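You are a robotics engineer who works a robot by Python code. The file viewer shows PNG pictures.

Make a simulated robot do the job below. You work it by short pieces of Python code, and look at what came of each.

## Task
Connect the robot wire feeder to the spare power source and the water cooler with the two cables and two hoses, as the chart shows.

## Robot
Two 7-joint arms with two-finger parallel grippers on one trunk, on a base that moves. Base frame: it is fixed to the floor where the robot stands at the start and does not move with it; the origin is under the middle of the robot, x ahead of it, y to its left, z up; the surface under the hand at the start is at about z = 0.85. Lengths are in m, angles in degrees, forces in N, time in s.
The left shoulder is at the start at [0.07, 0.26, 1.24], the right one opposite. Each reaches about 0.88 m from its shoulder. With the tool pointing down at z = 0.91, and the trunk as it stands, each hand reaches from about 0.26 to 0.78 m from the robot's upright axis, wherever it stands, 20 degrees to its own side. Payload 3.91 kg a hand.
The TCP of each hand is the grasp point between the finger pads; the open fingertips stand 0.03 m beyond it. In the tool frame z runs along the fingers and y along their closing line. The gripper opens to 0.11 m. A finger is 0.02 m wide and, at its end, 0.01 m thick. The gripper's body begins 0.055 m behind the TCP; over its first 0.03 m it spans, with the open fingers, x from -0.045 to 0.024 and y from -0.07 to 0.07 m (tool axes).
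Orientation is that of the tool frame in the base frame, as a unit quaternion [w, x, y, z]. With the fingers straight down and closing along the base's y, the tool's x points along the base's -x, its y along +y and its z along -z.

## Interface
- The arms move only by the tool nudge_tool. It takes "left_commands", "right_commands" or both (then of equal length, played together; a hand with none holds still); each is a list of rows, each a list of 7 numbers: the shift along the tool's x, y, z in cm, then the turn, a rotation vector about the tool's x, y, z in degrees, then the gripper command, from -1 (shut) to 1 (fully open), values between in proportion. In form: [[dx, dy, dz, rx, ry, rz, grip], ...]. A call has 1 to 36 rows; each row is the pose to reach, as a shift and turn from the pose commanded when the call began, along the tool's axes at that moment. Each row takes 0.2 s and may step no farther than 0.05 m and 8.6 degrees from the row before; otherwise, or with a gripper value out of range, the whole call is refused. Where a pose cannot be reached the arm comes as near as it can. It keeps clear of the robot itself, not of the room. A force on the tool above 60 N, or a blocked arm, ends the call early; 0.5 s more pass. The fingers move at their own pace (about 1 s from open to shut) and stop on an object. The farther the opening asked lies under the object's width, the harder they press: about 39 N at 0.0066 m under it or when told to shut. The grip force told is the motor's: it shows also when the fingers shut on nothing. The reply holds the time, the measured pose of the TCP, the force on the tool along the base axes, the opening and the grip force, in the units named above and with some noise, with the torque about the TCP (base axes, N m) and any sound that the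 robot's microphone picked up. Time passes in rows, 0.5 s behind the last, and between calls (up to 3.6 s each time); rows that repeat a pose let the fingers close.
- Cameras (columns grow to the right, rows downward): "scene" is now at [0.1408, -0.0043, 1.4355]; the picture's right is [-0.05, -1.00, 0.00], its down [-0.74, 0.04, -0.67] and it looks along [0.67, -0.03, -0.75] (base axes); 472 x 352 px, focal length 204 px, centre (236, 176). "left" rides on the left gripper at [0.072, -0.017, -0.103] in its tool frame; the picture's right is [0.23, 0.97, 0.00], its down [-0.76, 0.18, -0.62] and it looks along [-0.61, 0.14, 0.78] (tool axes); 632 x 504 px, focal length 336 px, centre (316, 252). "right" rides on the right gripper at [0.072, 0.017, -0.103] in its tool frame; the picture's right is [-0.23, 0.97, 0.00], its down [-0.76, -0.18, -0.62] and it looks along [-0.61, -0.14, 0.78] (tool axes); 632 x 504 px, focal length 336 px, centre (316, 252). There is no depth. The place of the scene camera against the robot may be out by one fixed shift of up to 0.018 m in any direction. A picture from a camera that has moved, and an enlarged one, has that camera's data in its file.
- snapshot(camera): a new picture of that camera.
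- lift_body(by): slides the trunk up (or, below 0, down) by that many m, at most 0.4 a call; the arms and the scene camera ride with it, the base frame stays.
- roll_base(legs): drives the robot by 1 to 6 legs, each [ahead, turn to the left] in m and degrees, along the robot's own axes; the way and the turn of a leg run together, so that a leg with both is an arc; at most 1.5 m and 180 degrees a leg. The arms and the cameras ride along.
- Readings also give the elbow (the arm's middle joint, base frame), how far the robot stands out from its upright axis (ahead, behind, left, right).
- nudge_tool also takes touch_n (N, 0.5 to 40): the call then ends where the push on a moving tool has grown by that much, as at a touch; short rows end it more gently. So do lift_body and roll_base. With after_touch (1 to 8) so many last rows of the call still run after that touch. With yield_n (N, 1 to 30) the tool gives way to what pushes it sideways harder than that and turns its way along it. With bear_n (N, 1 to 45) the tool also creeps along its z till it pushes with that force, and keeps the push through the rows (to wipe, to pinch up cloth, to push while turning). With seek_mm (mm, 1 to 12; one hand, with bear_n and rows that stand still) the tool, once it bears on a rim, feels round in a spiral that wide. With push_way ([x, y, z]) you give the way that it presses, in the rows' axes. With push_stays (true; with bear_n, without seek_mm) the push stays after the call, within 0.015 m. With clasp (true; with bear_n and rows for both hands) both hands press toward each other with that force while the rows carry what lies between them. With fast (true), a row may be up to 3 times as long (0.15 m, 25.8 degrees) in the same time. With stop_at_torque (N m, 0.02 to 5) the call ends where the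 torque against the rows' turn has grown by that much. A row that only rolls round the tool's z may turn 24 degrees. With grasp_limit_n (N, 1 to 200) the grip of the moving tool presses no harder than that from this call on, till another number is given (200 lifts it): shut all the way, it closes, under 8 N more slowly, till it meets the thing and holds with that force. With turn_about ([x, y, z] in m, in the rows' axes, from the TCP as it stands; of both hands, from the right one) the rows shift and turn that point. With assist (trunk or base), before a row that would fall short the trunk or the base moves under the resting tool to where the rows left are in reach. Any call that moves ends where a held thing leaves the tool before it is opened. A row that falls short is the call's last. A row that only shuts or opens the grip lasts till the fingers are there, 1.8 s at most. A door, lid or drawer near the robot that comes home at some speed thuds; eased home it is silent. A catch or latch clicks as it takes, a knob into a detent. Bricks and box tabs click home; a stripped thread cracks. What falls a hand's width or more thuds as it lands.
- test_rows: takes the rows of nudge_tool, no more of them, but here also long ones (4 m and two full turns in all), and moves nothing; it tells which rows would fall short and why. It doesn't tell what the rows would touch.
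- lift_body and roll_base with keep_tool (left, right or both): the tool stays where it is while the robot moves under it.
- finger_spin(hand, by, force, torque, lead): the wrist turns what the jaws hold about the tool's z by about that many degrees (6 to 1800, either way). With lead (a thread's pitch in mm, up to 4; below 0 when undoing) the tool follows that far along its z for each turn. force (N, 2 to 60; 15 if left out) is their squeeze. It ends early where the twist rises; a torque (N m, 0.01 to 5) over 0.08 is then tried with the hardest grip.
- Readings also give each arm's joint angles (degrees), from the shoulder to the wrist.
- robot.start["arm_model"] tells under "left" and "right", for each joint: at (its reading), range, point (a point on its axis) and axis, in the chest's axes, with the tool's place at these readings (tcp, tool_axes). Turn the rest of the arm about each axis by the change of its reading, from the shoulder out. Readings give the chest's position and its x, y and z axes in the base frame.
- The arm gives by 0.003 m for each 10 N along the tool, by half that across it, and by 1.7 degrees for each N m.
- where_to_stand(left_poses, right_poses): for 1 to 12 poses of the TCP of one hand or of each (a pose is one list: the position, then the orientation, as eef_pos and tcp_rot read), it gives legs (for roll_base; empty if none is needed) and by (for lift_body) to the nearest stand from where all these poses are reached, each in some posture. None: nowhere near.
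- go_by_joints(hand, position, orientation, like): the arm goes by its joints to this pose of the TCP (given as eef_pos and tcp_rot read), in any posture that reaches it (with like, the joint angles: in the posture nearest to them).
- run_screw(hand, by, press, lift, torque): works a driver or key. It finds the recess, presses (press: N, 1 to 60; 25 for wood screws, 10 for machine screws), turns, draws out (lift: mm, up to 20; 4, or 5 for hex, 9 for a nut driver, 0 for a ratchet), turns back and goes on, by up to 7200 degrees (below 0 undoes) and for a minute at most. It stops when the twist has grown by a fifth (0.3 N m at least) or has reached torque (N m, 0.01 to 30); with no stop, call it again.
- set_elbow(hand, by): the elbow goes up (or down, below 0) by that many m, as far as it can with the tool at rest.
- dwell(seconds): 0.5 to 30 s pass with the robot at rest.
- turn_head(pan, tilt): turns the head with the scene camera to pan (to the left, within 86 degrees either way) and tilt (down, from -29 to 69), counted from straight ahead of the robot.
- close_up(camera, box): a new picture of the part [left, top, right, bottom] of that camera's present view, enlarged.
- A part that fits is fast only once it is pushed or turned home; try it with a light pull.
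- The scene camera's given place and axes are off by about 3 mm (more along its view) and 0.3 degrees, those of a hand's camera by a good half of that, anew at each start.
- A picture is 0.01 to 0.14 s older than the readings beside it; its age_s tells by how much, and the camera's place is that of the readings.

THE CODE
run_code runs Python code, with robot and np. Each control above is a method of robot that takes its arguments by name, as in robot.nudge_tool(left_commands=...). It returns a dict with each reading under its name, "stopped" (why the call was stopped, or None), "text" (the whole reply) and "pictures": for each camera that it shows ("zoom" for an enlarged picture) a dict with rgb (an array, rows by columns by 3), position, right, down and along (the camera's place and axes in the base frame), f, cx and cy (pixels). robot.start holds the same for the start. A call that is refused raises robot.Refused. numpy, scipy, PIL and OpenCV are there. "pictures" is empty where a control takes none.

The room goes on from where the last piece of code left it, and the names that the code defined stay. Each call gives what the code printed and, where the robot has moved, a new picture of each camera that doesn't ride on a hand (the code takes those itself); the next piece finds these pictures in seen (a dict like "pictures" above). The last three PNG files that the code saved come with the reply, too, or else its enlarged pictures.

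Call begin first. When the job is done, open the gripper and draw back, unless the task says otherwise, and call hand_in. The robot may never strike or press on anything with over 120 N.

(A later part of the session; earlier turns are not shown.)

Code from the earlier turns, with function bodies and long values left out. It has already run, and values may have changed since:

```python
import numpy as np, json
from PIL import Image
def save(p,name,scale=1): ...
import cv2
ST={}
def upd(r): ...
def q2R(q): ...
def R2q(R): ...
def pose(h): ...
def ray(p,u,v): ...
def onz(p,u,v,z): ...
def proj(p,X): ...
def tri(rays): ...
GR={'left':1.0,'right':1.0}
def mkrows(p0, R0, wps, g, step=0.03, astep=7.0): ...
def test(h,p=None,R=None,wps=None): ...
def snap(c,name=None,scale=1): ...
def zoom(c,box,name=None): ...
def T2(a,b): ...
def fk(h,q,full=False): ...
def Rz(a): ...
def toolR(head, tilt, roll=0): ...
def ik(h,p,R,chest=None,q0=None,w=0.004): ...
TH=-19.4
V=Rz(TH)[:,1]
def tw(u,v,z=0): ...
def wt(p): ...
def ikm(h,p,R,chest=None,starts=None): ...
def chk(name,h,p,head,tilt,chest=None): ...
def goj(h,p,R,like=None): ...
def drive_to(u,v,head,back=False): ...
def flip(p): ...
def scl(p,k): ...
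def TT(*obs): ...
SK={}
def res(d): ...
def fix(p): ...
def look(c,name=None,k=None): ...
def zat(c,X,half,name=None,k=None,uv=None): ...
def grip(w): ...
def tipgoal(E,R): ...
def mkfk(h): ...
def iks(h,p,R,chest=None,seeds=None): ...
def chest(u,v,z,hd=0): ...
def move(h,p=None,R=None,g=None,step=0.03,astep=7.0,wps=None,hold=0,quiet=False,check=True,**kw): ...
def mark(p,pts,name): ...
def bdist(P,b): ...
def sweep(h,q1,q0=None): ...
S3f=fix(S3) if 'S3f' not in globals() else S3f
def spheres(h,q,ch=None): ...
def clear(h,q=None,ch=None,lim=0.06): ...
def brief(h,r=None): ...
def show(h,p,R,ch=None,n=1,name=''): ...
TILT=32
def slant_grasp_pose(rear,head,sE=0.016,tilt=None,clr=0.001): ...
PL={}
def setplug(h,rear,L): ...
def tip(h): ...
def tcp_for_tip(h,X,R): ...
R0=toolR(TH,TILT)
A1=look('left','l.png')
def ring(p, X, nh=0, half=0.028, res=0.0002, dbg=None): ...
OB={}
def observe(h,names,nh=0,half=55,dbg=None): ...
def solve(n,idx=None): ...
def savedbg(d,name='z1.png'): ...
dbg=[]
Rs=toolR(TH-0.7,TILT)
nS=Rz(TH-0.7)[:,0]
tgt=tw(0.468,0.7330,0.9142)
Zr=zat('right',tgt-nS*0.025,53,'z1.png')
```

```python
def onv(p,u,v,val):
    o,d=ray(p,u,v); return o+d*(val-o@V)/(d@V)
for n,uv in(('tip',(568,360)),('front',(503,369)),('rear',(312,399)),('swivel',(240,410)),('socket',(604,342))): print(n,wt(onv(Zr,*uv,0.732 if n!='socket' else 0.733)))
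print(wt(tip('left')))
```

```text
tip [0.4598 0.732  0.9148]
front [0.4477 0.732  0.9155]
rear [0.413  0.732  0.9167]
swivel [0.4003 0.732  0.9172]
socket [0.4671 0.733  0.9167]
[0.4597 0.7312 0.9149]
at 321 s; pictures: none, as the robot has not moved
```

```python
def replug(h,tipX,rearX):
    # update in-hand model from a side view (keeps y=0 in the tool)
    p,R=pose(h); t=R.T@(tipX-p); r_=R.T@(rearX-p); t[1]=0;r_[1]=0
    PL[h]=dict(tip=t,rear=r_,ax=(t-r_)/np.linalg.norm(t-r_)); print(PL[h],'tilt needed',needtilt(h))
def needtilt(h):
    a=PL[h]['ax']; return float(np.degrees(np.arctan2(a[2],-a[0])))
replug('left',onv(Zr,568,360,0.7315),onv(Zr,312,399,0.7315))
tgt=tw(0.4672,0.7330,0.9167)
Rs=toolR(TH-0.7,needtilt('left'))
r=move('left',tcp_for_tip('left',tgt-nS*0.004,Rs),Rs,step=0.002,touch_n=3,hold=2); print(wt(tip('left')-tgt))
r=move('left',tcp_for_tip('left',tgt+nS*0.014,Rs),Rs,step=0.001,touch_n=6); print(wt(tip('left')-tgt))
Zr=zat('right',tgt-nS*0.025,53,'z1.png'); Zl=zat('left',tgt,70,'z2.png')
```

```text
{'tip': array([-0.0272,  0.    ,  0.0444]), 'rear': array([0.0114, 0.    , 0.0182]), 'ax': array([-0.8269,  0.    ,  0.5623])} tilt needed 34.21673038961758
left t 322.0 tcp(uv) [0.4136 0.7346 0.9355] head -0.9 tilt 34.1 roll 0.1 F(uv) [-0.1  0.7 -0.5] T [0.02, -0.04, 0.03] open 0.0164 gf 39.3 J [82, 73, -109, 106, -32, -25, 111] el [0.09 0.86 1.26]
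  > left_mean force: [-0.12, 0.39, -0.44]
  clear {'source': ('block', 0.049)}
[-0.0061  0.0008 -0.0027]
left t 325.8 tcp(uv) [0.4254 0.7328 0.9379] head -1.1 tilt 33.6 roll 0.2 F(uv) [-1.   0.1  0.9] T [0.05, -0.01, 0.01] open 0.0164 gf 39.3 J [82, 71, -109, 104, -34, -24, 111] el [0.1  0.86 1.26]
  STOPPED: stopped in row 16 (left hand): the force on the tool changed by as much as was asked; the commanded pose now lies on the row's line, as far along as the tool got
  clear {'source': ('block', 0.038)}
[ 0.0055 -0.001  -0.0007]
at 326 s; pictures: scene, z1.png, z2.png
```

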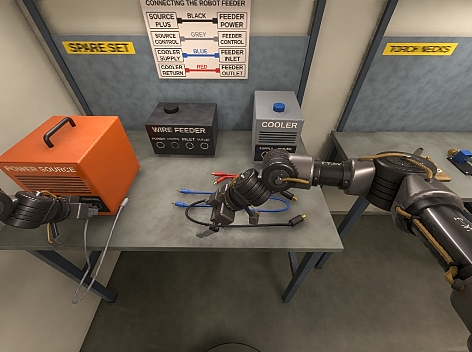

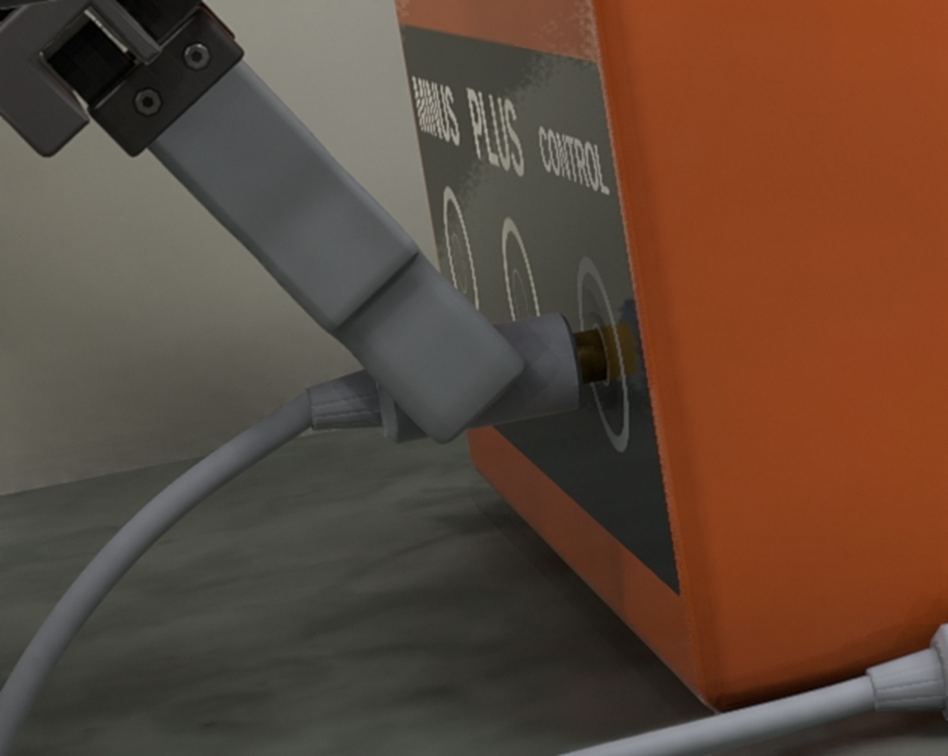

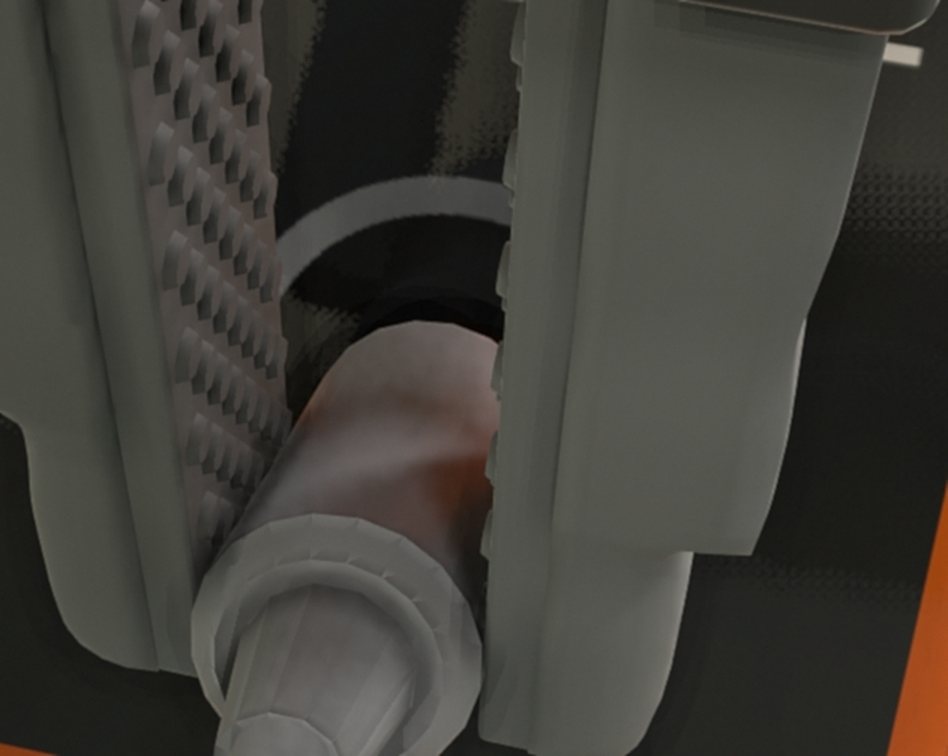

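```python
def push(h,F,n=8,seek=None):
    kw=dict(bear_n=F,push_way=[float(x) for x in PL[h]['ax']])
    if seek: kw['seek_mm']=seek
    r=upd(robot.nudge_tool(**{h+'_commands':[[0,0,0,0,0,0,GR[h]]]*n},**kw)); brief(h,r); return r
r=push('left',20); print(wt(tip('left')-tgt))
Zr=zat('right',tgt-nS*0.025,53,'z1.png')
```

```text
left t 327.5 tcp(uv) [0.4319 0.7333 0.9386] head -1.0 tilt 33.3 roll -0.4 F(uv) [-19.1  -1.5   1.1] T [0.06, 0.32, -0.09] open 0.0164 gf 39.2 J [82, 70, -108, 102, -34, -22, 111] el [0.11 0.86 1.26]
  > left_mean force: [-11.3, 2.33, -0.41]
  > heard: snap
  clear {'source': ('block', 0.031)}
[ 0.0118 -0.0007 -0.0003]
at 328 s; pictures: scene, z1.png
```

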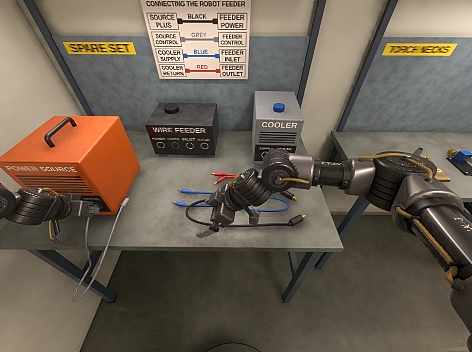

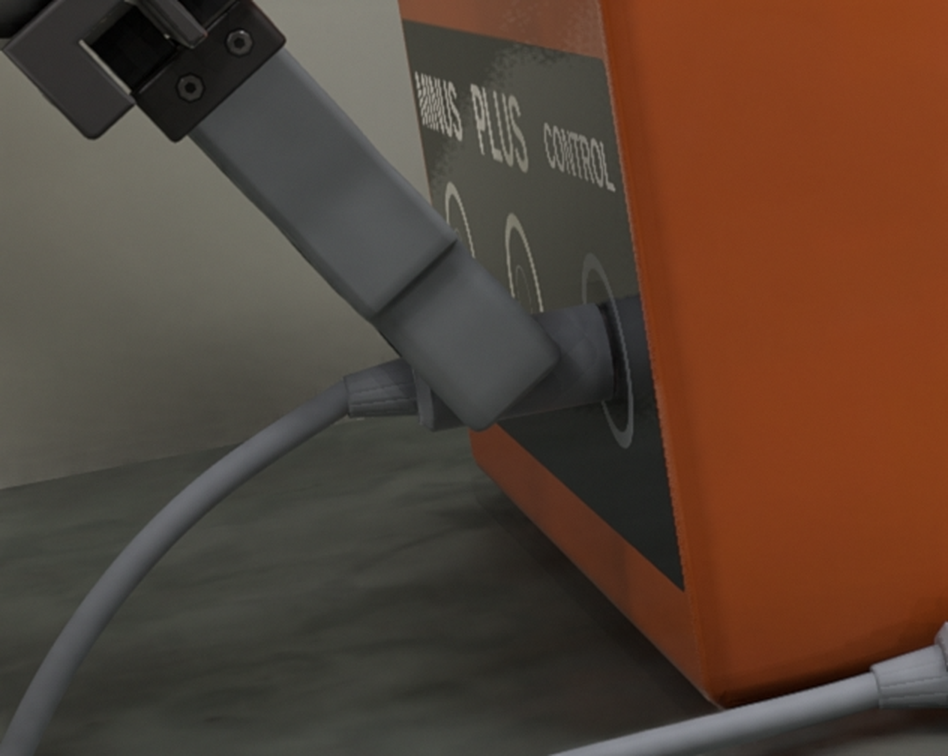

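```python
r=upd(robot.dwell(seconds=0.5)); brief('left',r); print(wt(tip('left')-tgt))
def pulltest(h,F=4,n=10,st=0.05):
    a=-PL[h]['ax']; rows=[[float(x) for x in a*st*i]+[0,0,0,GR[h]] for i in range(1,n+1)]
    r=upd(robot.nudge_tool(**{h+'_commands':rows},touch_n=F)); brief(h,r); return r
```

```text
left t 328.0 tcp(uv) [0.4318 0.7332 0.9386] head -0.9 tilt 33.2 roll -0.3 F(uv) [-19.9  -2.3  -0.5] T [0.02, 0.32, -0.07] open 0.0164 gf 38.9 J [82, 70, -108, 102, -34, -22, 111] el [0.11 0.86 1.26]
  > left_mean force: [-18.67, 4.39, -0.01]
  clear {'source': ('block', 0.03)}
[ 0.0117 -0.0007 -0.0003]
at 328 s; pictures: scene
```

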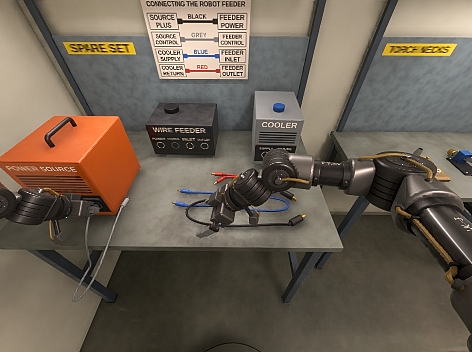

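```python
def axstep(h,mm,hold=2):
    a=PL[h]['ax']*mm/10; rows=[[float(x) for x in a]+[0,0,0,GR[h]]]*(1+hold)
    r=upd(robot.nudge_tool(**{h+'_commands':rows})); p,R=pose(h)
    F=np.array(r.get(h+'_mean force',ST[h+'_wrist_force'])); return float(F@(R@PL[h]['ax'])),F,r
def pulltest(h,tgt,n,Fp=4.0):
    for i in range(14):
        f,F,r=axstep(h,-1.0 if i<3 or f<-2 else -0.5)
        hd=[l for l in r['text'].split('\n') if 'heard' in l]
        print('  pull %.1f'%f,'F',np.round(wt(F),1),'depth %.1f'%((tip(h)-tgt)@n*1000),hd)
        if f>Fp or (tip(h)-tgt)@n<D0-0.003: break
    return f
D0=(tip('left')-tgt)@nS
f=pulltest('left',tgt,nS)
Zr=zat('right',tgt-nS*0.025,53,'z1.png')
```

```text
pull -19.2 F [-19.2  -1.7   0.5] depth 11.7 []
  pull -17.8 F [-17.8  -1.3   0.1] depth 11.7 []
  pull -15.4 F [-15.4  -1.7  -0.2] depth 11.8 []
  pull -13.4 F [-13.4  -1.7  -0.7] depth 11.8 []
  pull -11.5 F [-11.6  -2.1  -0.7] depth 11.8 []
  pull -9.9 F [-10.   -1.6  -1.2] depth 11.7 []
  pull -7.6 F [-7.7 -3.3 -3.6] depth 11.8 []
  pull -6.0 F [-6.  -3.2 -1.8] depth 11.8 []
  pull -4.5 F [-4.6 -3.2 -2.3] depth 11.8 []
  pull -2.3 F [-2.4 -2.6 -3.9] depth 11.8 []
  pull -0.7 F [-0.7 -2.8 -4.2] depth 11.8 []
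  pull 1.1 F [ 1.1 -1.2 -4.5] depth 11.8 []
  pull 1.1 F [ 1.  -1.6 -4.8] depth 11.8 []
  pull 2.5 F [ 2.4 -1.5 -4.4] depth 11.7 []
at 338 s; pictures: scene, z1.png
```

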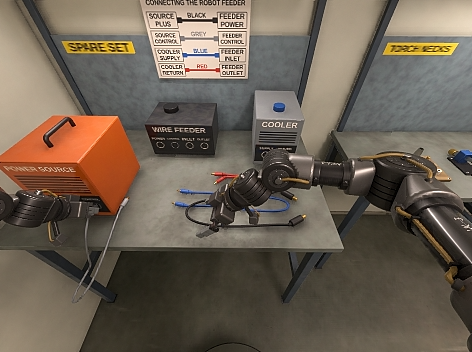

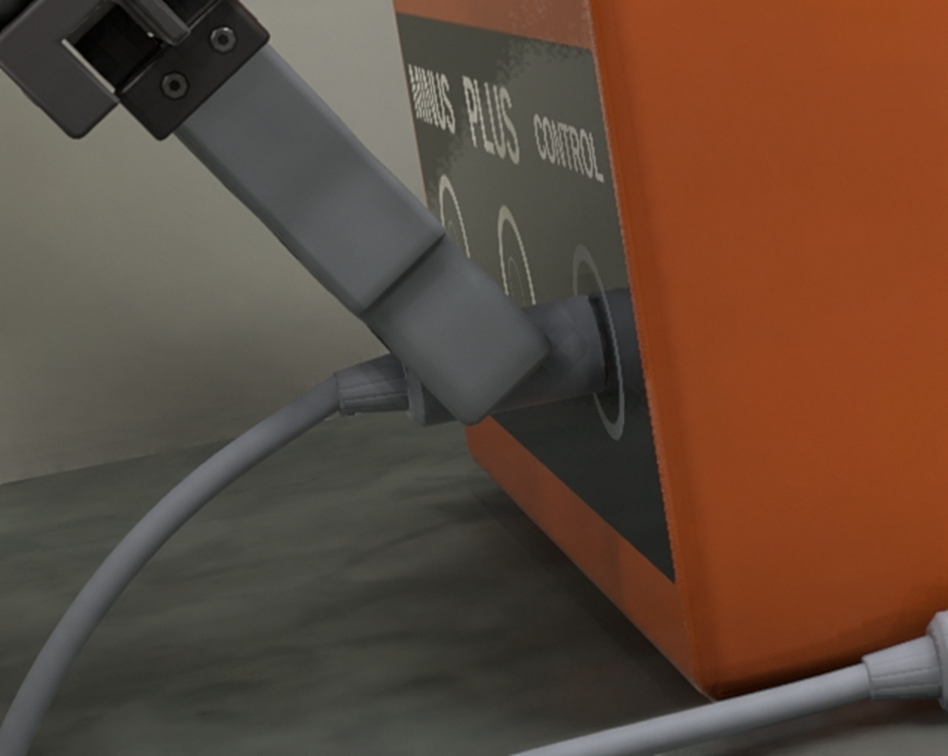

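```python
f,F,r=axstep('left',-1.3); print(f,(tip('left')-tgt)@nS)
f,F,r=axstep('left',2.7); print(f,(tip('left')-tgt)@nS)
def release(h,w=0.034,back=0.05):
    GR[h]=grip(w)
    r=upd(robot.nudge_tool(**{h+'_commands':[[0,0,0,0,0,0,GR[h]]]*3})); brief(h,r)
    p,R=pose(h); return move(h,p-R[:,2]*back,R,step=0.008,touch_n=5)
r=release('left')
Zr=zat('right',tgt-nS*0.025,53,'z1.png'); s=look('scene','s.png')
```

```text
4.607369932457715 0.011750238861993353
1.260998150632585 0.011788886916794817
left t 340.6 tcp(uv) [0.4317 0.7317 0.9381] head -1.0 tilt 33.9 roll -0.4 F(uv) [-0.4 -0.3  0. ] T [-0.04, 0.01, 0.03] open 0.0338 gf 0.1 J [81, 71, -108, 103, -34, -23, 111] el [0.1  0.86 1.26]
  > left_mean force: [-0.23, -0.06, -0.53]
  clear {'source': ('block', 0.031)}
left t 343.0 tcp(uv) [0.4007 0.7329 0.9796] head -0.8 tilt 34.4 roll 0.1 F(uv) [ 0.2  0.2 -0.7] T [-0.03, 0.03, -0.03] open 0.0338 gf 0.0 J [86, 77, -105, 112, -41, -25, 114] el [0.07 0.87 1.28]
at 343 s; pictures: scene, z1.png, s.png
```

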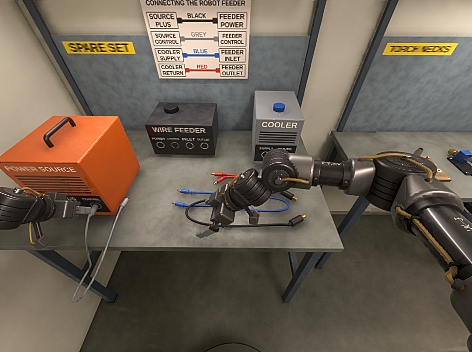

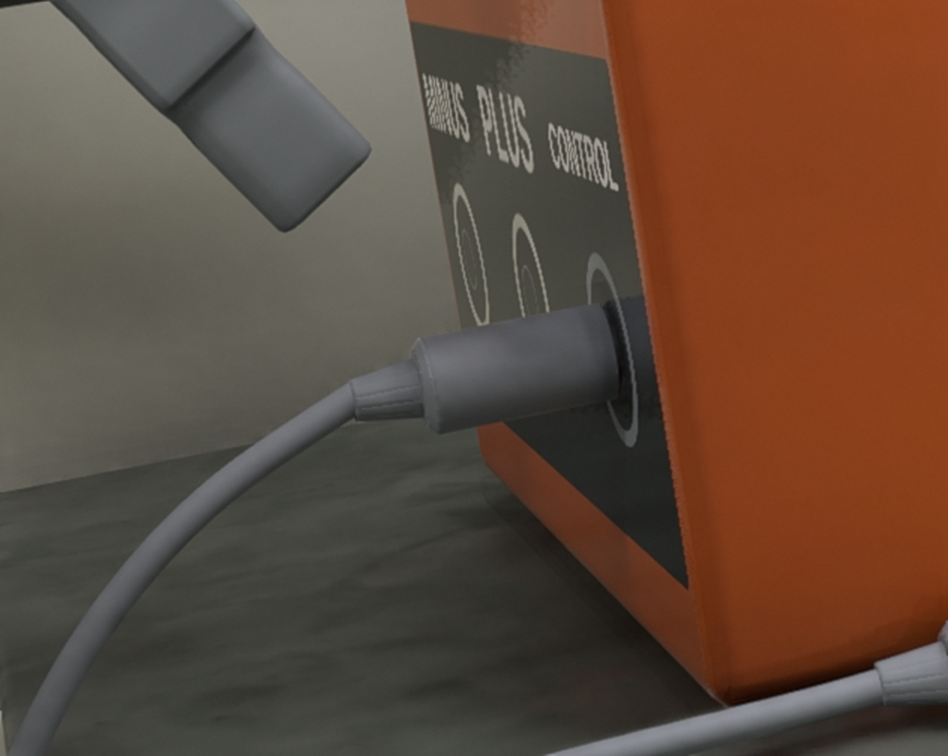

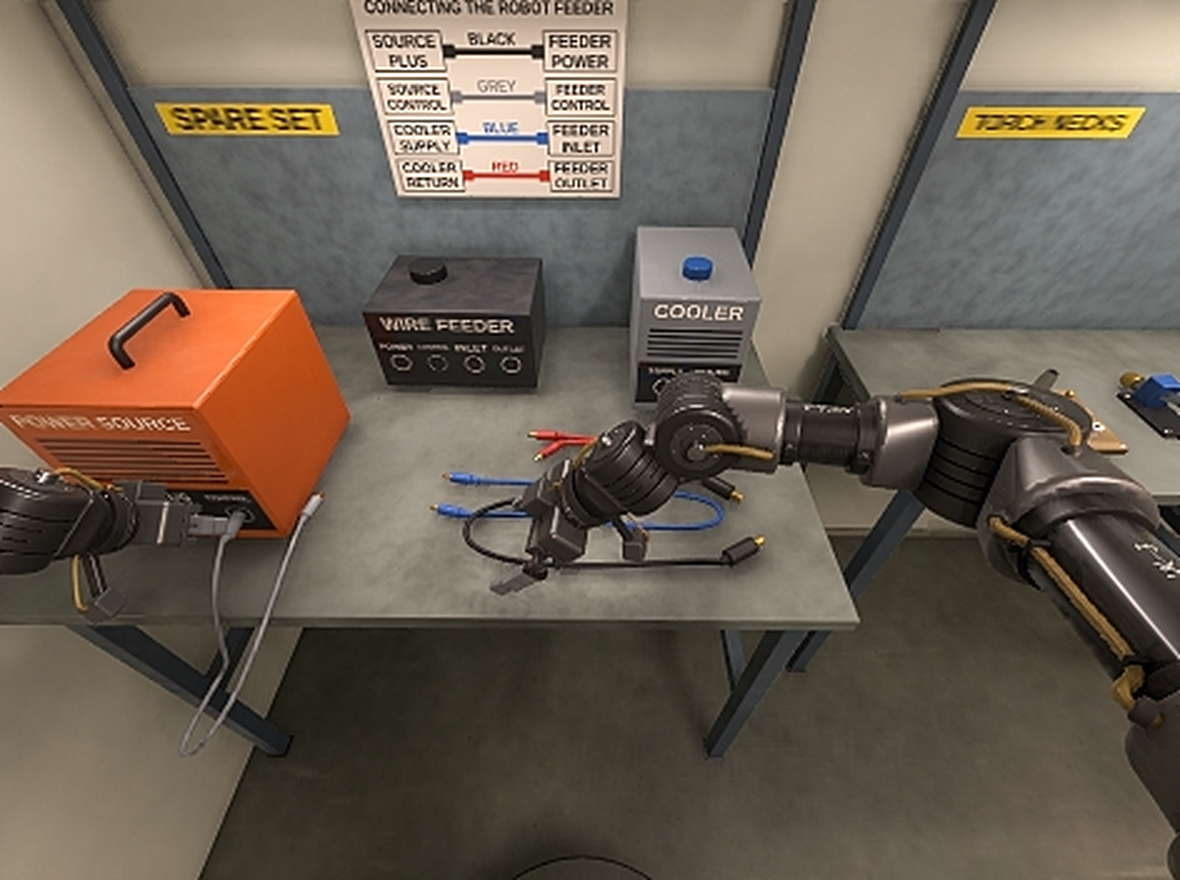

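```python
r=move('right',tw(0.40,0.12,1.05),toolR(TH+75,40),quiet=True)
Rl=toolR(TH-3,22)
r=move('left',wps=[(tw(0.38,0.72,1.0),toolR(TH,30)),(tw(0.39,0.66,0.96),Rl)],step=0.015,g=grip(0.024))
L3=look('left','l.png')
```

```text
left t 347.3 tcp(uv) [0.3922 0.6608 0.9609] head -2.5 tilt 22.0 roll -0.2 F(uv) [-0.1  0.2 -0.4] T [-0.01, 0.02, -0.01] open 0.0242 gf 0.1 J [89, 64, -107, 114, -57, -22, 131] el [0.14 0.84 1.27]
  clear {'source': ('block', 0.058)}
at 347 s; pictures: scene, l.png
```

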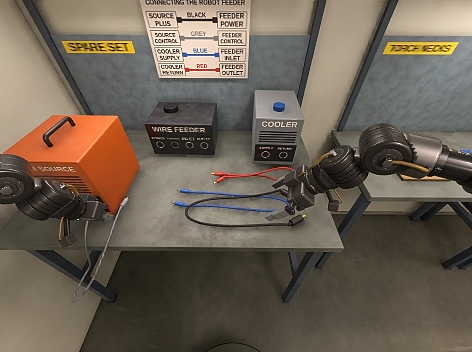

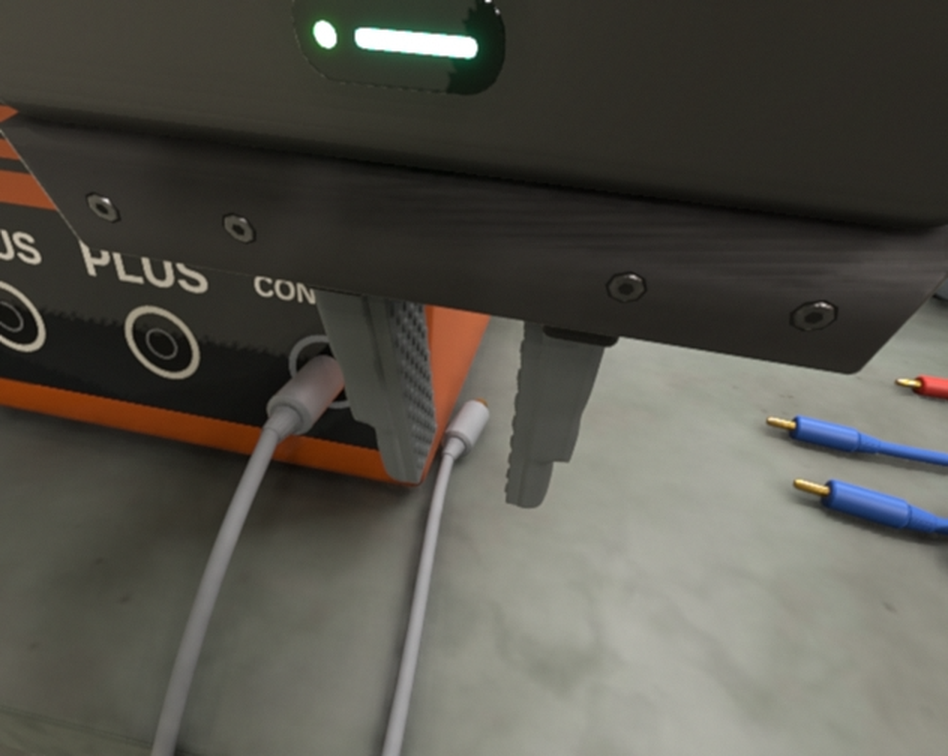

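```python
a=onz(L3,423,585,0.856);b=onz(L3,402,705,0.856);print(wt(a),wt(b),wt(onz(L3,449,455,0.859)))
a=wt(a);b=wt(b); t=(0.405-b[0])/(a[0]-b[0]); c=b+(a-b)*t; print(c)
Rl=toolR(TH+0,22); E=tw(c[0],c[1],0.8545)
r=move('left',wps=[(tipgoal(E,Rl)+[0,0,0.03],Rl),(tipgoal(E,Rl),Rl)],step=0.005,touch_n=3)
L3=look('left','l.png')
```

```text
[0.4136 0.6761 0.856 ] [0.3683 0.6713 0.856 ] [0.4931 0.6825 0.859 ]
[0.405  0.6752 0.856 ]
left t 351.1 tcp(uv) [0.3923 0.6755 0.8829] head -0.6 tilt 21.9 roll 0.1 F(uv) [-0.8 -0.4 -1. ] T [0.01, 0.01, 0.0] open 0.0242 gf 0.1 J [78, 62, -108, 105, -45, -26, 123] el [0.15 0.83 1.24]
  clear {'source': ('block', 0.053)}
at 351 s; pictures: scene, l.png
```

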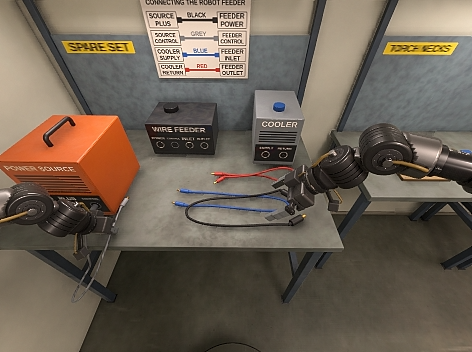

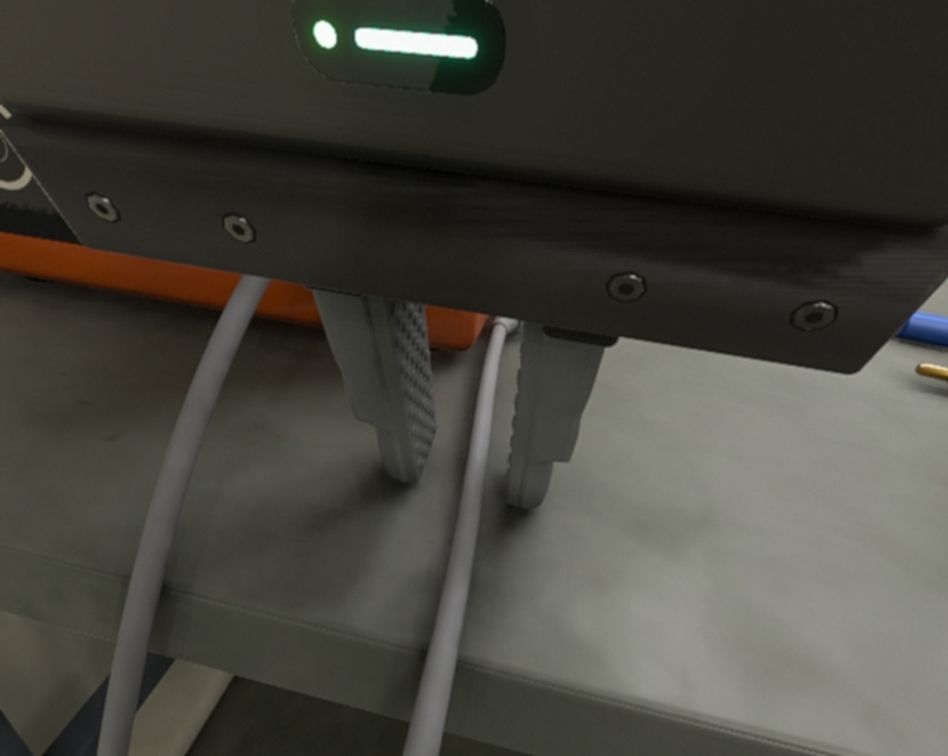

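```python
r=move('left',g=-1,grasp_limit_n=20,hold=2)
Rl=toolR(TH,22)
r=move('left',wps=[(tw(0.39,0.66,0.90),Rl),(tw(0.40,0.57,0.97),Rl),(tw(0.575,0.555,0.975),Rl)],step=0.012,touch_n=6)
L3=look('left','l.png')
```

```text
left t 353.1 tcp(uv) [0.3926 0.6757 0.8829] head -0.6 tilt 21.7 roll 0.2 F(uv) [0.2 0.2 0.2] T [-0.01, -0.01, 0.03] open 0.0053 gf 21.3 J [78, 62, -108, 105, -45, -26, 123] el [0.15 0.83 1.24]
  > left_mean force: [-0.1, -0.05, 0.2]
  clear {'source': ('block', 0.053)}
left t 366.1 tcp(uv) [0.575  0.5545 0.9751] head 0.1 tilt 22.4 roll -0.1 F(uv) [-0.8  0.2 -1.2] T [0.0, 0.01, 0.03] open 0.0053 gf 20.5 J [89, 32, -104, 73, -59, -12, 130] el [0.29 0.69 1.28]
  clear {'source': ('bodyL', 0.043)}
at 367 s; pictures: scene, l.png
```

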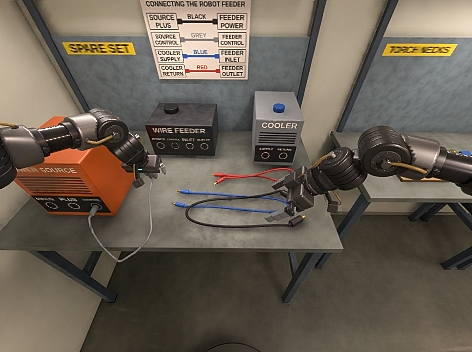

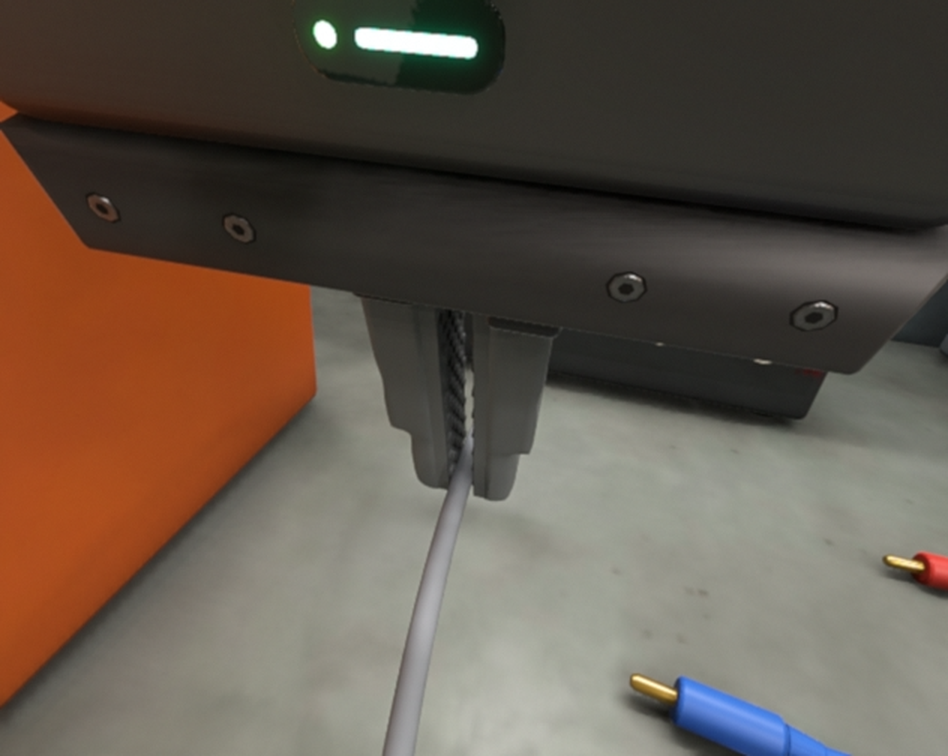

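```python
r=move('left',wps=[(tw(0.605,0.555,0.975),Rl),(tw(0.605,0.555,0.948),Rl),(tw(0.575,0.555,0.935),Rl),(tw(0.535,0.555,0.905),Rl),(tw(0.52,0.555,0.886),Rl)],step=0.007)
r=move('left',g=grip(0.034),hold=1,quiet=True)
Rg=toolR(TH,TILT)
r=move('left',wps=[(tw(0.52,0.555,0.92),Rl),(tipgoal(tw(0.61,0.555,0.895),Rg),Rg)],step=0.015)
L3=look('left','l.png')
```

```text
left t 373.7 tcp(uv) [0.5194 0.5565 0.8859] head 0.2 tilt 21.9 roll -0.0 F(uv) [ 0.   0.9 -1.3] T [-0.02, 0.0, 0.01] open 0.0053 gf 21.0 J [80, 36, -106, 82, -51, -20, 132] el [0.27 0.71 1.23]
  clear {'source': ('bodyL', 0.043)}
left t 377.0 tcp(uv) [0.5945 0.553  0.9198] head -0.1 tilt 31.9 roll -0.0 F(uv) [-0.1 -0.3 -0.3] T [-0.02, 0.0, -0.01] open 0.0344 gf 0.1 J [81, 33, -105, 73, -43, -21, 125] el [0.28 0.69 1.24]
  clear {'source': ('bodyL', 0.045)}
at 377 s; pictures: scene, l.png
```

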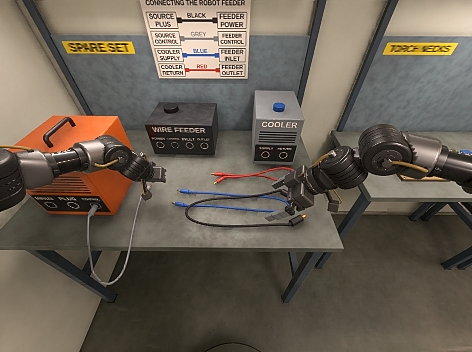

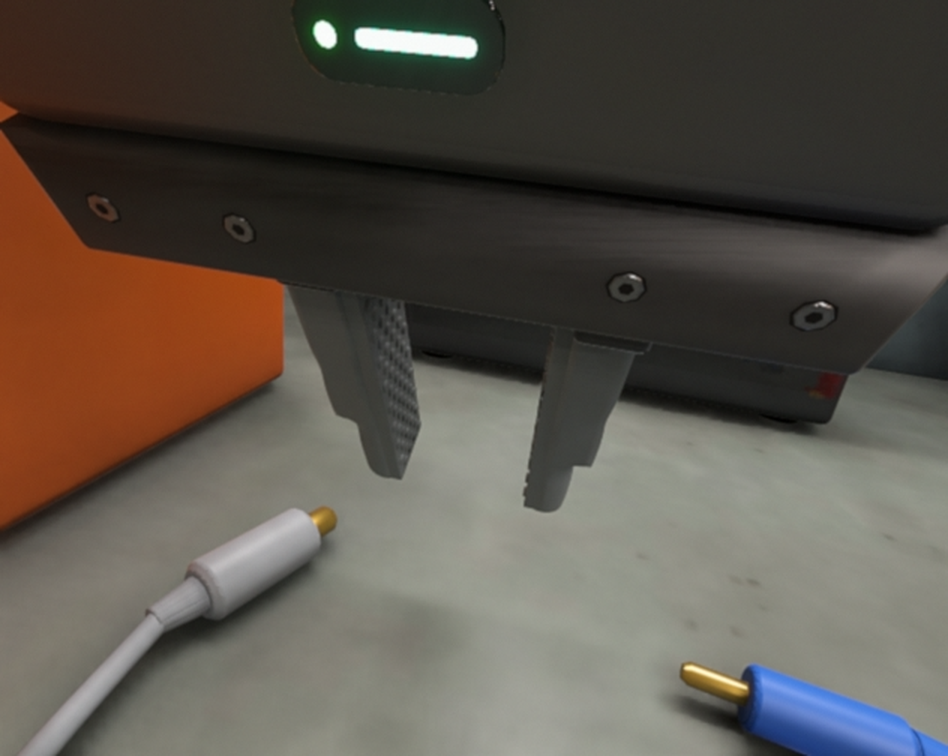

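```python
for n,uv in(('tip',(335,516)),('front',(305,532)),('rear',(203,590)),('swivel',(155,617)),('cab',(30,750))): print(n,wt(onz(L3,*uv,0.859)))
```

```text
tip [0.6176 0.5989 0.859 ]
front [0.6064 0.6041 0.859 ]
rear [0.5748 0.6174 0.859 ]
swivel [0.5633 0.6223 0.859 ]
cab [0.5298 0.6203 0.859 ]
at 377 s; pictures: none, as the robot has not moved
```

```python
pg,Rg=slant_grasp_pose(tw(0.574,0.590,0.859),-6,clr=0.0015)
r=move('left',pg+[0,0,0.035],Rg,g=grip(0.095),step=0.01,hold=2)
r=move('left',pg,Rg,step=0.004,touch_n=3)
L3=look('left','l.png')
r=move('left',g=grip(0.022),grasp_limit_n=6,hold=8)
Z=zat('left',tw(0.59,0.589,0.859),70,'z1.png')
```

```text
left t 378.6 tcp(uv) [0.5731 0.5896 0.9182] head -5.8 tilt 32.1 roll 0.2 F(uv) [-0.5 -0.1 -0.5] T [0.0, 0.0, 0.01] open 0.0951 gf 0.1 J [82, 40, -108, 78, -39, -18, 118] el [0.26 0.73 1.24]
  > left_mean force: [0.05, 0.05, 0.27]
  clear {'source': ('bodyL', 0.003)}
left t 380.8 tcp(uv) [0.5738 0.5908 0.8822] head -6.3 tilt 32.1 roll -0.3 F(uv) [-0.   0.7  0.3] T [0.0, 0.02, -0.02] open 0.0951 gf 0.2 J [78, 39, -108, 73, -34, -16, 114] el [0.26 0.72 1.22]
  clear {'source': ('w5', 0.001)}
left t 387.6 tcp(uv) [0.575  0.5916 0.8824] head -6.3 tilt 31.9 roll -0.4 F(uv) [ 0.3 -0.2  0. ] T [-0.01, -0.02, -0.02] open 0.0223 gf 0.0 J [78, 38, -109, 73, -34, -16, 115] el [0.26 0.73 1.22]
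  > left_mean force: [0.05, 0.0, 0.18]
  clear {'source': ('w5', 0.001)}
at 388 s; pictures: scene, l.png, z1.png
```

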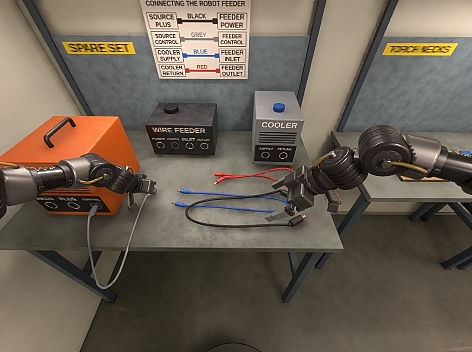

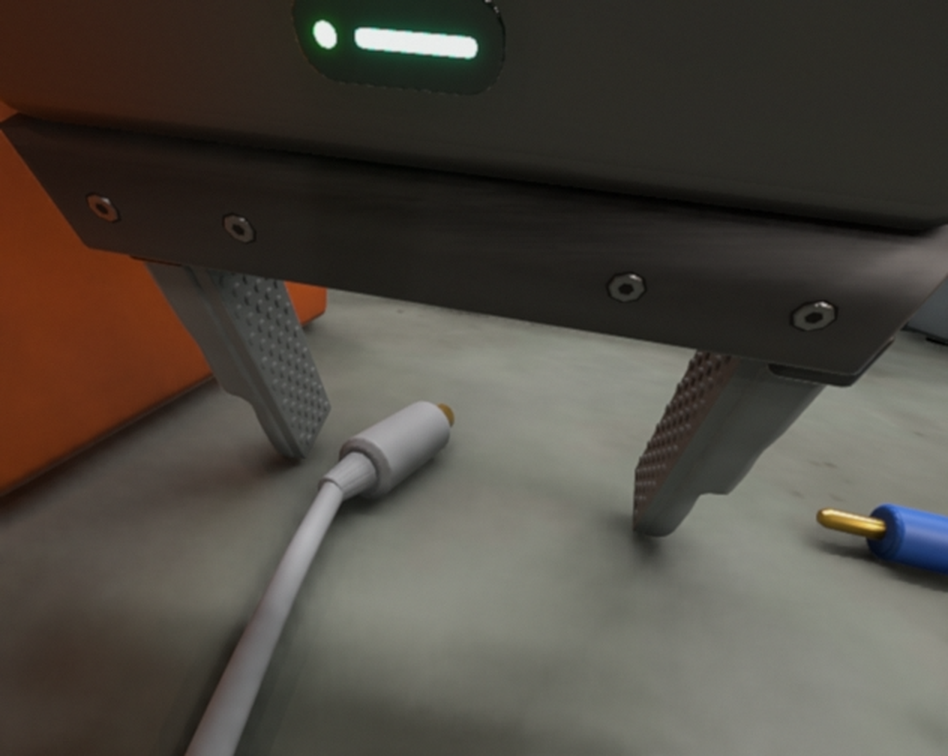

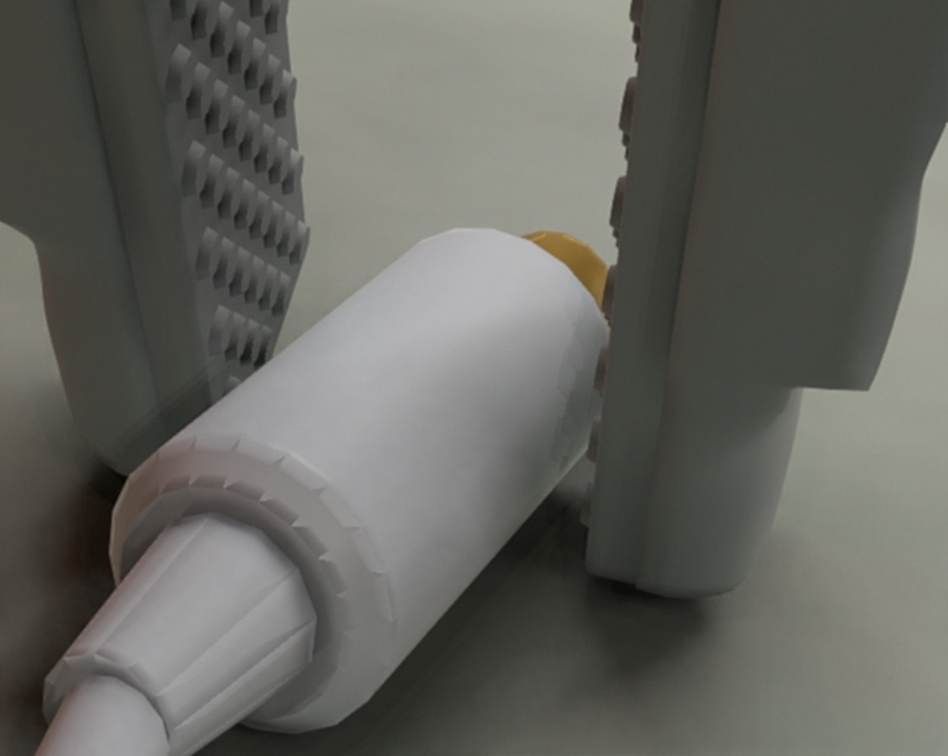

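```python
r=move('left',g=-1,grasp_limit_n=20,hold=2,quiet=True)
p,R=pose('left')
Rg=toolR(TH-3,TILT)
r=move('left',wps=[(p+[0,0,0.004],R),(tw(0.60,0.53,0.887),Rg),(tw(0.60,0.545,0.8828),Rg)],step=0.006)
r=move('left',g=grip(0.0215),hold=2,quiet=True)
Z=zat('left',tw(0.61,0.545,0.859),70,'z1.png')
```

```text
left t 392.5 tcp(uv) [0.5984 0.5446 0.8835] head -2.7 tilt 32.2 roll 0.0 F(uv) [-0.2  1.1  0.4] T [0.0, 0.03, 0.01] open 0.0165 gf 17.8 J [78, 31, -107, 68, -37, -19, 120] el [0.29 0.68 1.21]
  clear {'source': ('fore2', 0.04)}
at 394 s; pictures: scene, z1.png
```

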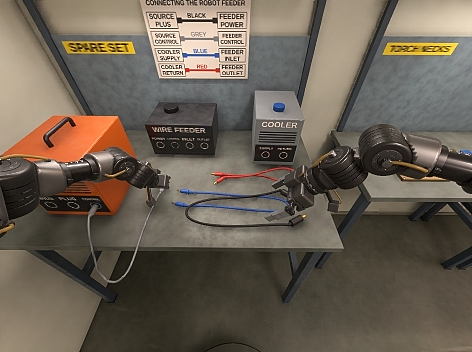

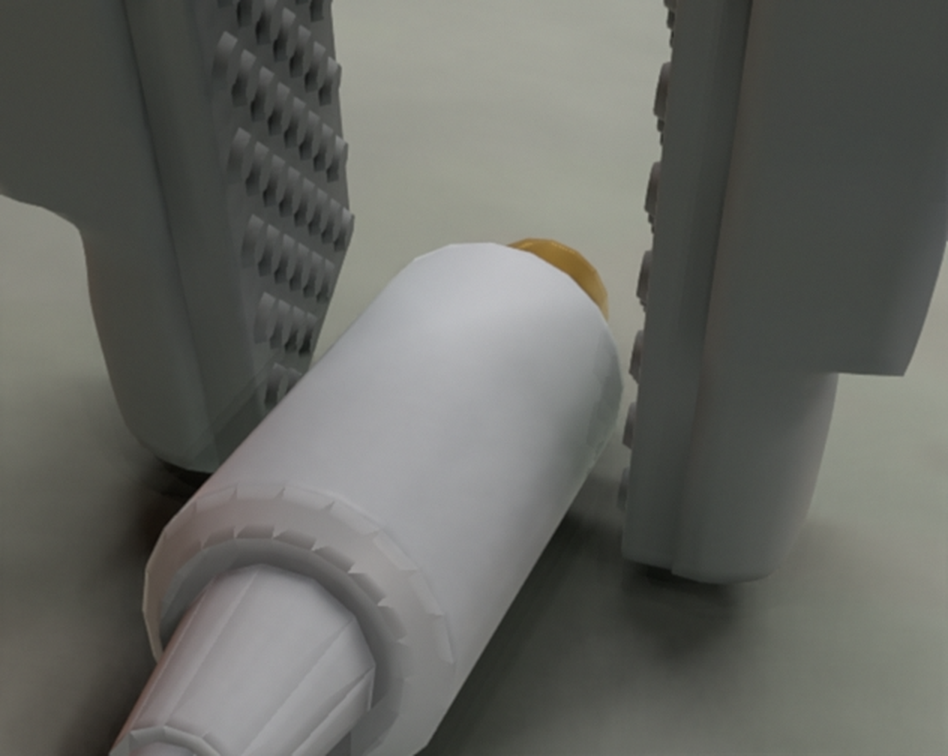

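```python
a=onz(Z,300,632,0.859);b=onz(Z,490,365,0.859); d=wt(b-a); hd=np.degrees(np.arctan2(d[1],d[0])); print(wt(a),wt(b),hd)
pg,Rg=slant_grasp_pose(a,-8,sE=0.014)
r=move('left',pg,Rg,g=grip(0.026),step=0.004,astep=3,hold=1)
Z=zat('left',a+tw(0.012,0,0),70,'z1.png')
```

```text
[0.5804 0.5497 0.859 ] [0.6118 0.5444 0.859 ] -9.641915672288748
left t 395.3 tcp(uv) [0.5788 0.5501 0.8811] head -8.1 tilt 32.1 roll 0.4 F(uv) [ 0.6  1.2 -0.1] T [0.03, -0.03, 0.02] open 0.0254 gf 0.1 J [78, 34, -108, 73, -35, -19, 116] el [0.27 0.7  1.22]
  clear {'source': ('w5', 0.036), 'table': ('cam', 0.06)}
at 395 s; pictures: scene, z1.png
```

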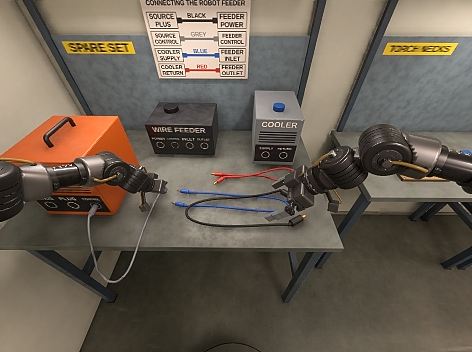

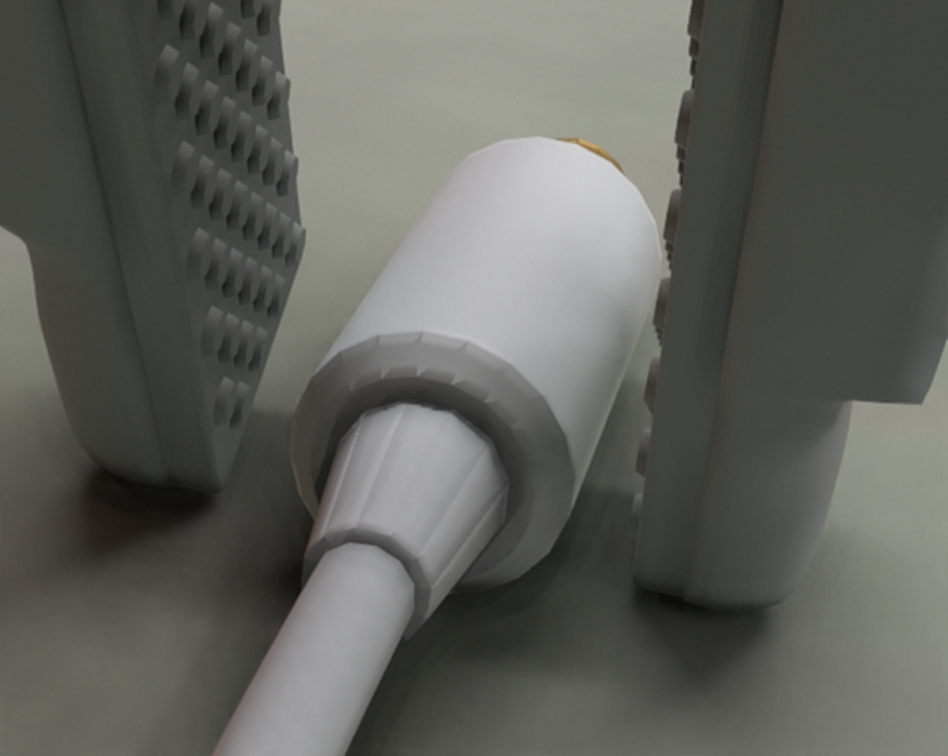

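```python
r=move('left',g=-1,grasp_limit_n=200,hold=2)
Z=zat('left',a+tw(0.012,0,0),70,'z1.png')
R0=toolR(TH-1.5,TILT)
for u0,zc in((0.05,1.30),(0.08,1.38),(0.11,1.38)):
    ch=chest(u0,0.25,zc)
    for pp in(tw(0.78,0.531,0.94),):
        for m,q,el in iks('left',pp,R0,ch,seeds=[[80,35,-108,70,-36,-19,118]]): print(u0,zc,np.round(q),np.round(wt(el),2),clear('left',q,ch,0.1))
```

```text
left t 396.5 tcp(uv) [0.5789 0.55   0.8811] head -8.1 tilt 32.1 roll 0.4 F(uv) [-0.   0.1  1. ] T [-0.01, 0.0, 0.02] open 0.0164 gf 39.3 J [78, 34, -108, 73, -35, -19, 116] el [0.27 0.7  1.22]
  > left_mean force: [-0.23, -0.09, 0.33]
  clear {'source': ('w5', 0.036), 'table': ('cam', 0.06)}
0.05 1.3 [  83.   29. -105.   67.  -44.  -18.  124.] [0.46 0.67 1.25] {'source': ('fore1', 0.062), 'feeder': ('block', 0.027)}
0.08 1.38 [  75.   29. -108.   67.  -35.  -22.  122.] [0.48 0.67 1.28] {'source': ('bodyL', 0.066), 'feeder': ('block', 0.027)}
0.11 1.38 [  75.   33. -108.   76.  -36.  -27.  125.] [0.5  0.69 1.28] {'source': ('fore2', 0.063), 'feeder': ('block', 0.027)}
at 397 s; pictures: scene, z1.png
```

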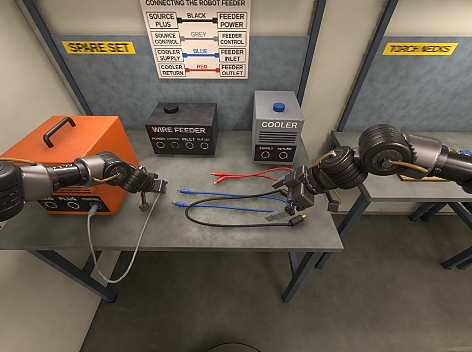

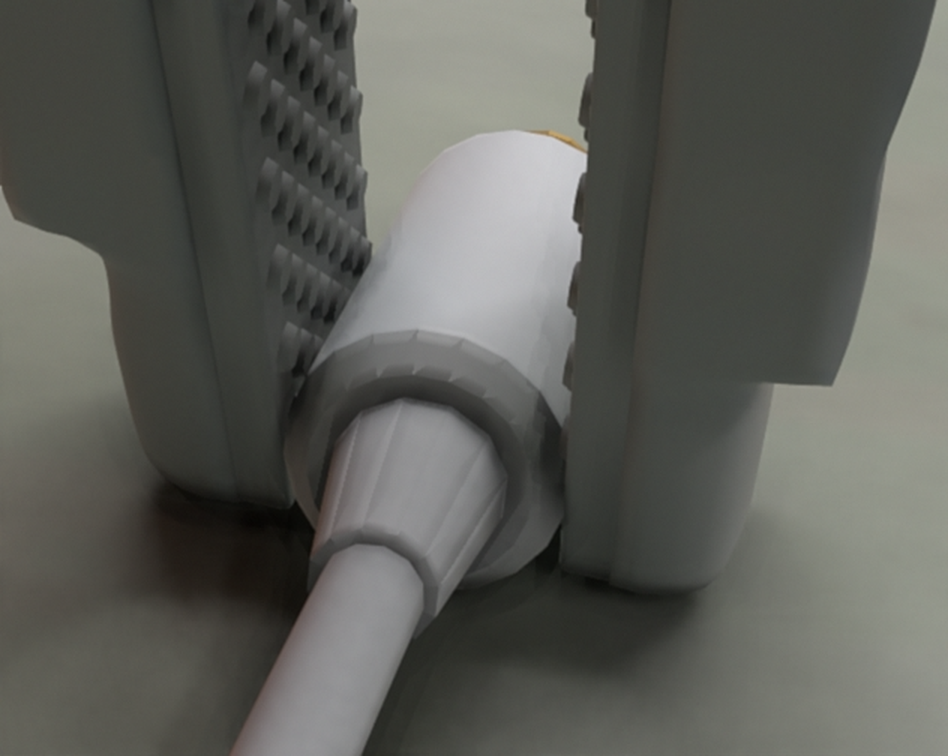

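```python
a=onz(Z,425,458,0.859); setplug('left',a,0.047); print(PL['left'])
r=move('left',tw(0.56,0.525,0.92),R0,step=0.01,quiet=True)
r=upd(robot.lift_body(by=0.05)); brief('left',r)
r=upd(robot.roll_base(legs=[[0.16,0]])); brief('left',r); print(ST['robot x, y, heading'],ST['chest position'])
dbg=[]
observe('left',['POWER','FCTRL','INLET','OUTLET'],nh=-1.5,dbg=dbg); savedbg(dbg)
L3=look('left','l.png')
```

```text
{'rear': array([0.0093, 0.    , 0.0203]), 'ax': array([-0.8475, -0.    ,  0.5308]), 'tip': array([-0.0305, -0.    ,  0.0452])}
left t 399.2 tcp(uv) [0.5599 0.5254 0.9694] head -1.7 tilt 32.1 roll -0.0 F(uv) [-0.7 -0.7  0.2] T [-0.02, 0.0, -0.02] open 0.0164 gf 39.4 J [81, 35, -106, 83, -44, -27, 130] el [0.28 0.7  1.29]
left t 401.4 tcp(uv) [0.7214 0.5268 0.9702] head -1.8 tilt 32.1 roll -0.0 F(uv) [-0.2  0.8 -1.3] T [0.01, -0.04, 0.01] open 0.0164 gf 39.5 J [82, 35, -106, 83, -45, -27, 130] el [0.44 0.7  1.29]
[0.133, 0.2158, -19.0] [0.1294, 0.218, 1.3441]
POWER [0.8189 0.6018 0.9182] r 0.0160 sc 40.5
FCTRL [0.8175 0.531  0.9148] r 0.0144 sc 8.4
INLET [0.8148 0.4656 0.9183] r 0.0160 sc 70.9
OUTLET [0.8136 0.3978 0.918 ] r 0.0160 sc 76.5
at 401 s; pictures: scene, z1.png, l.png
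```

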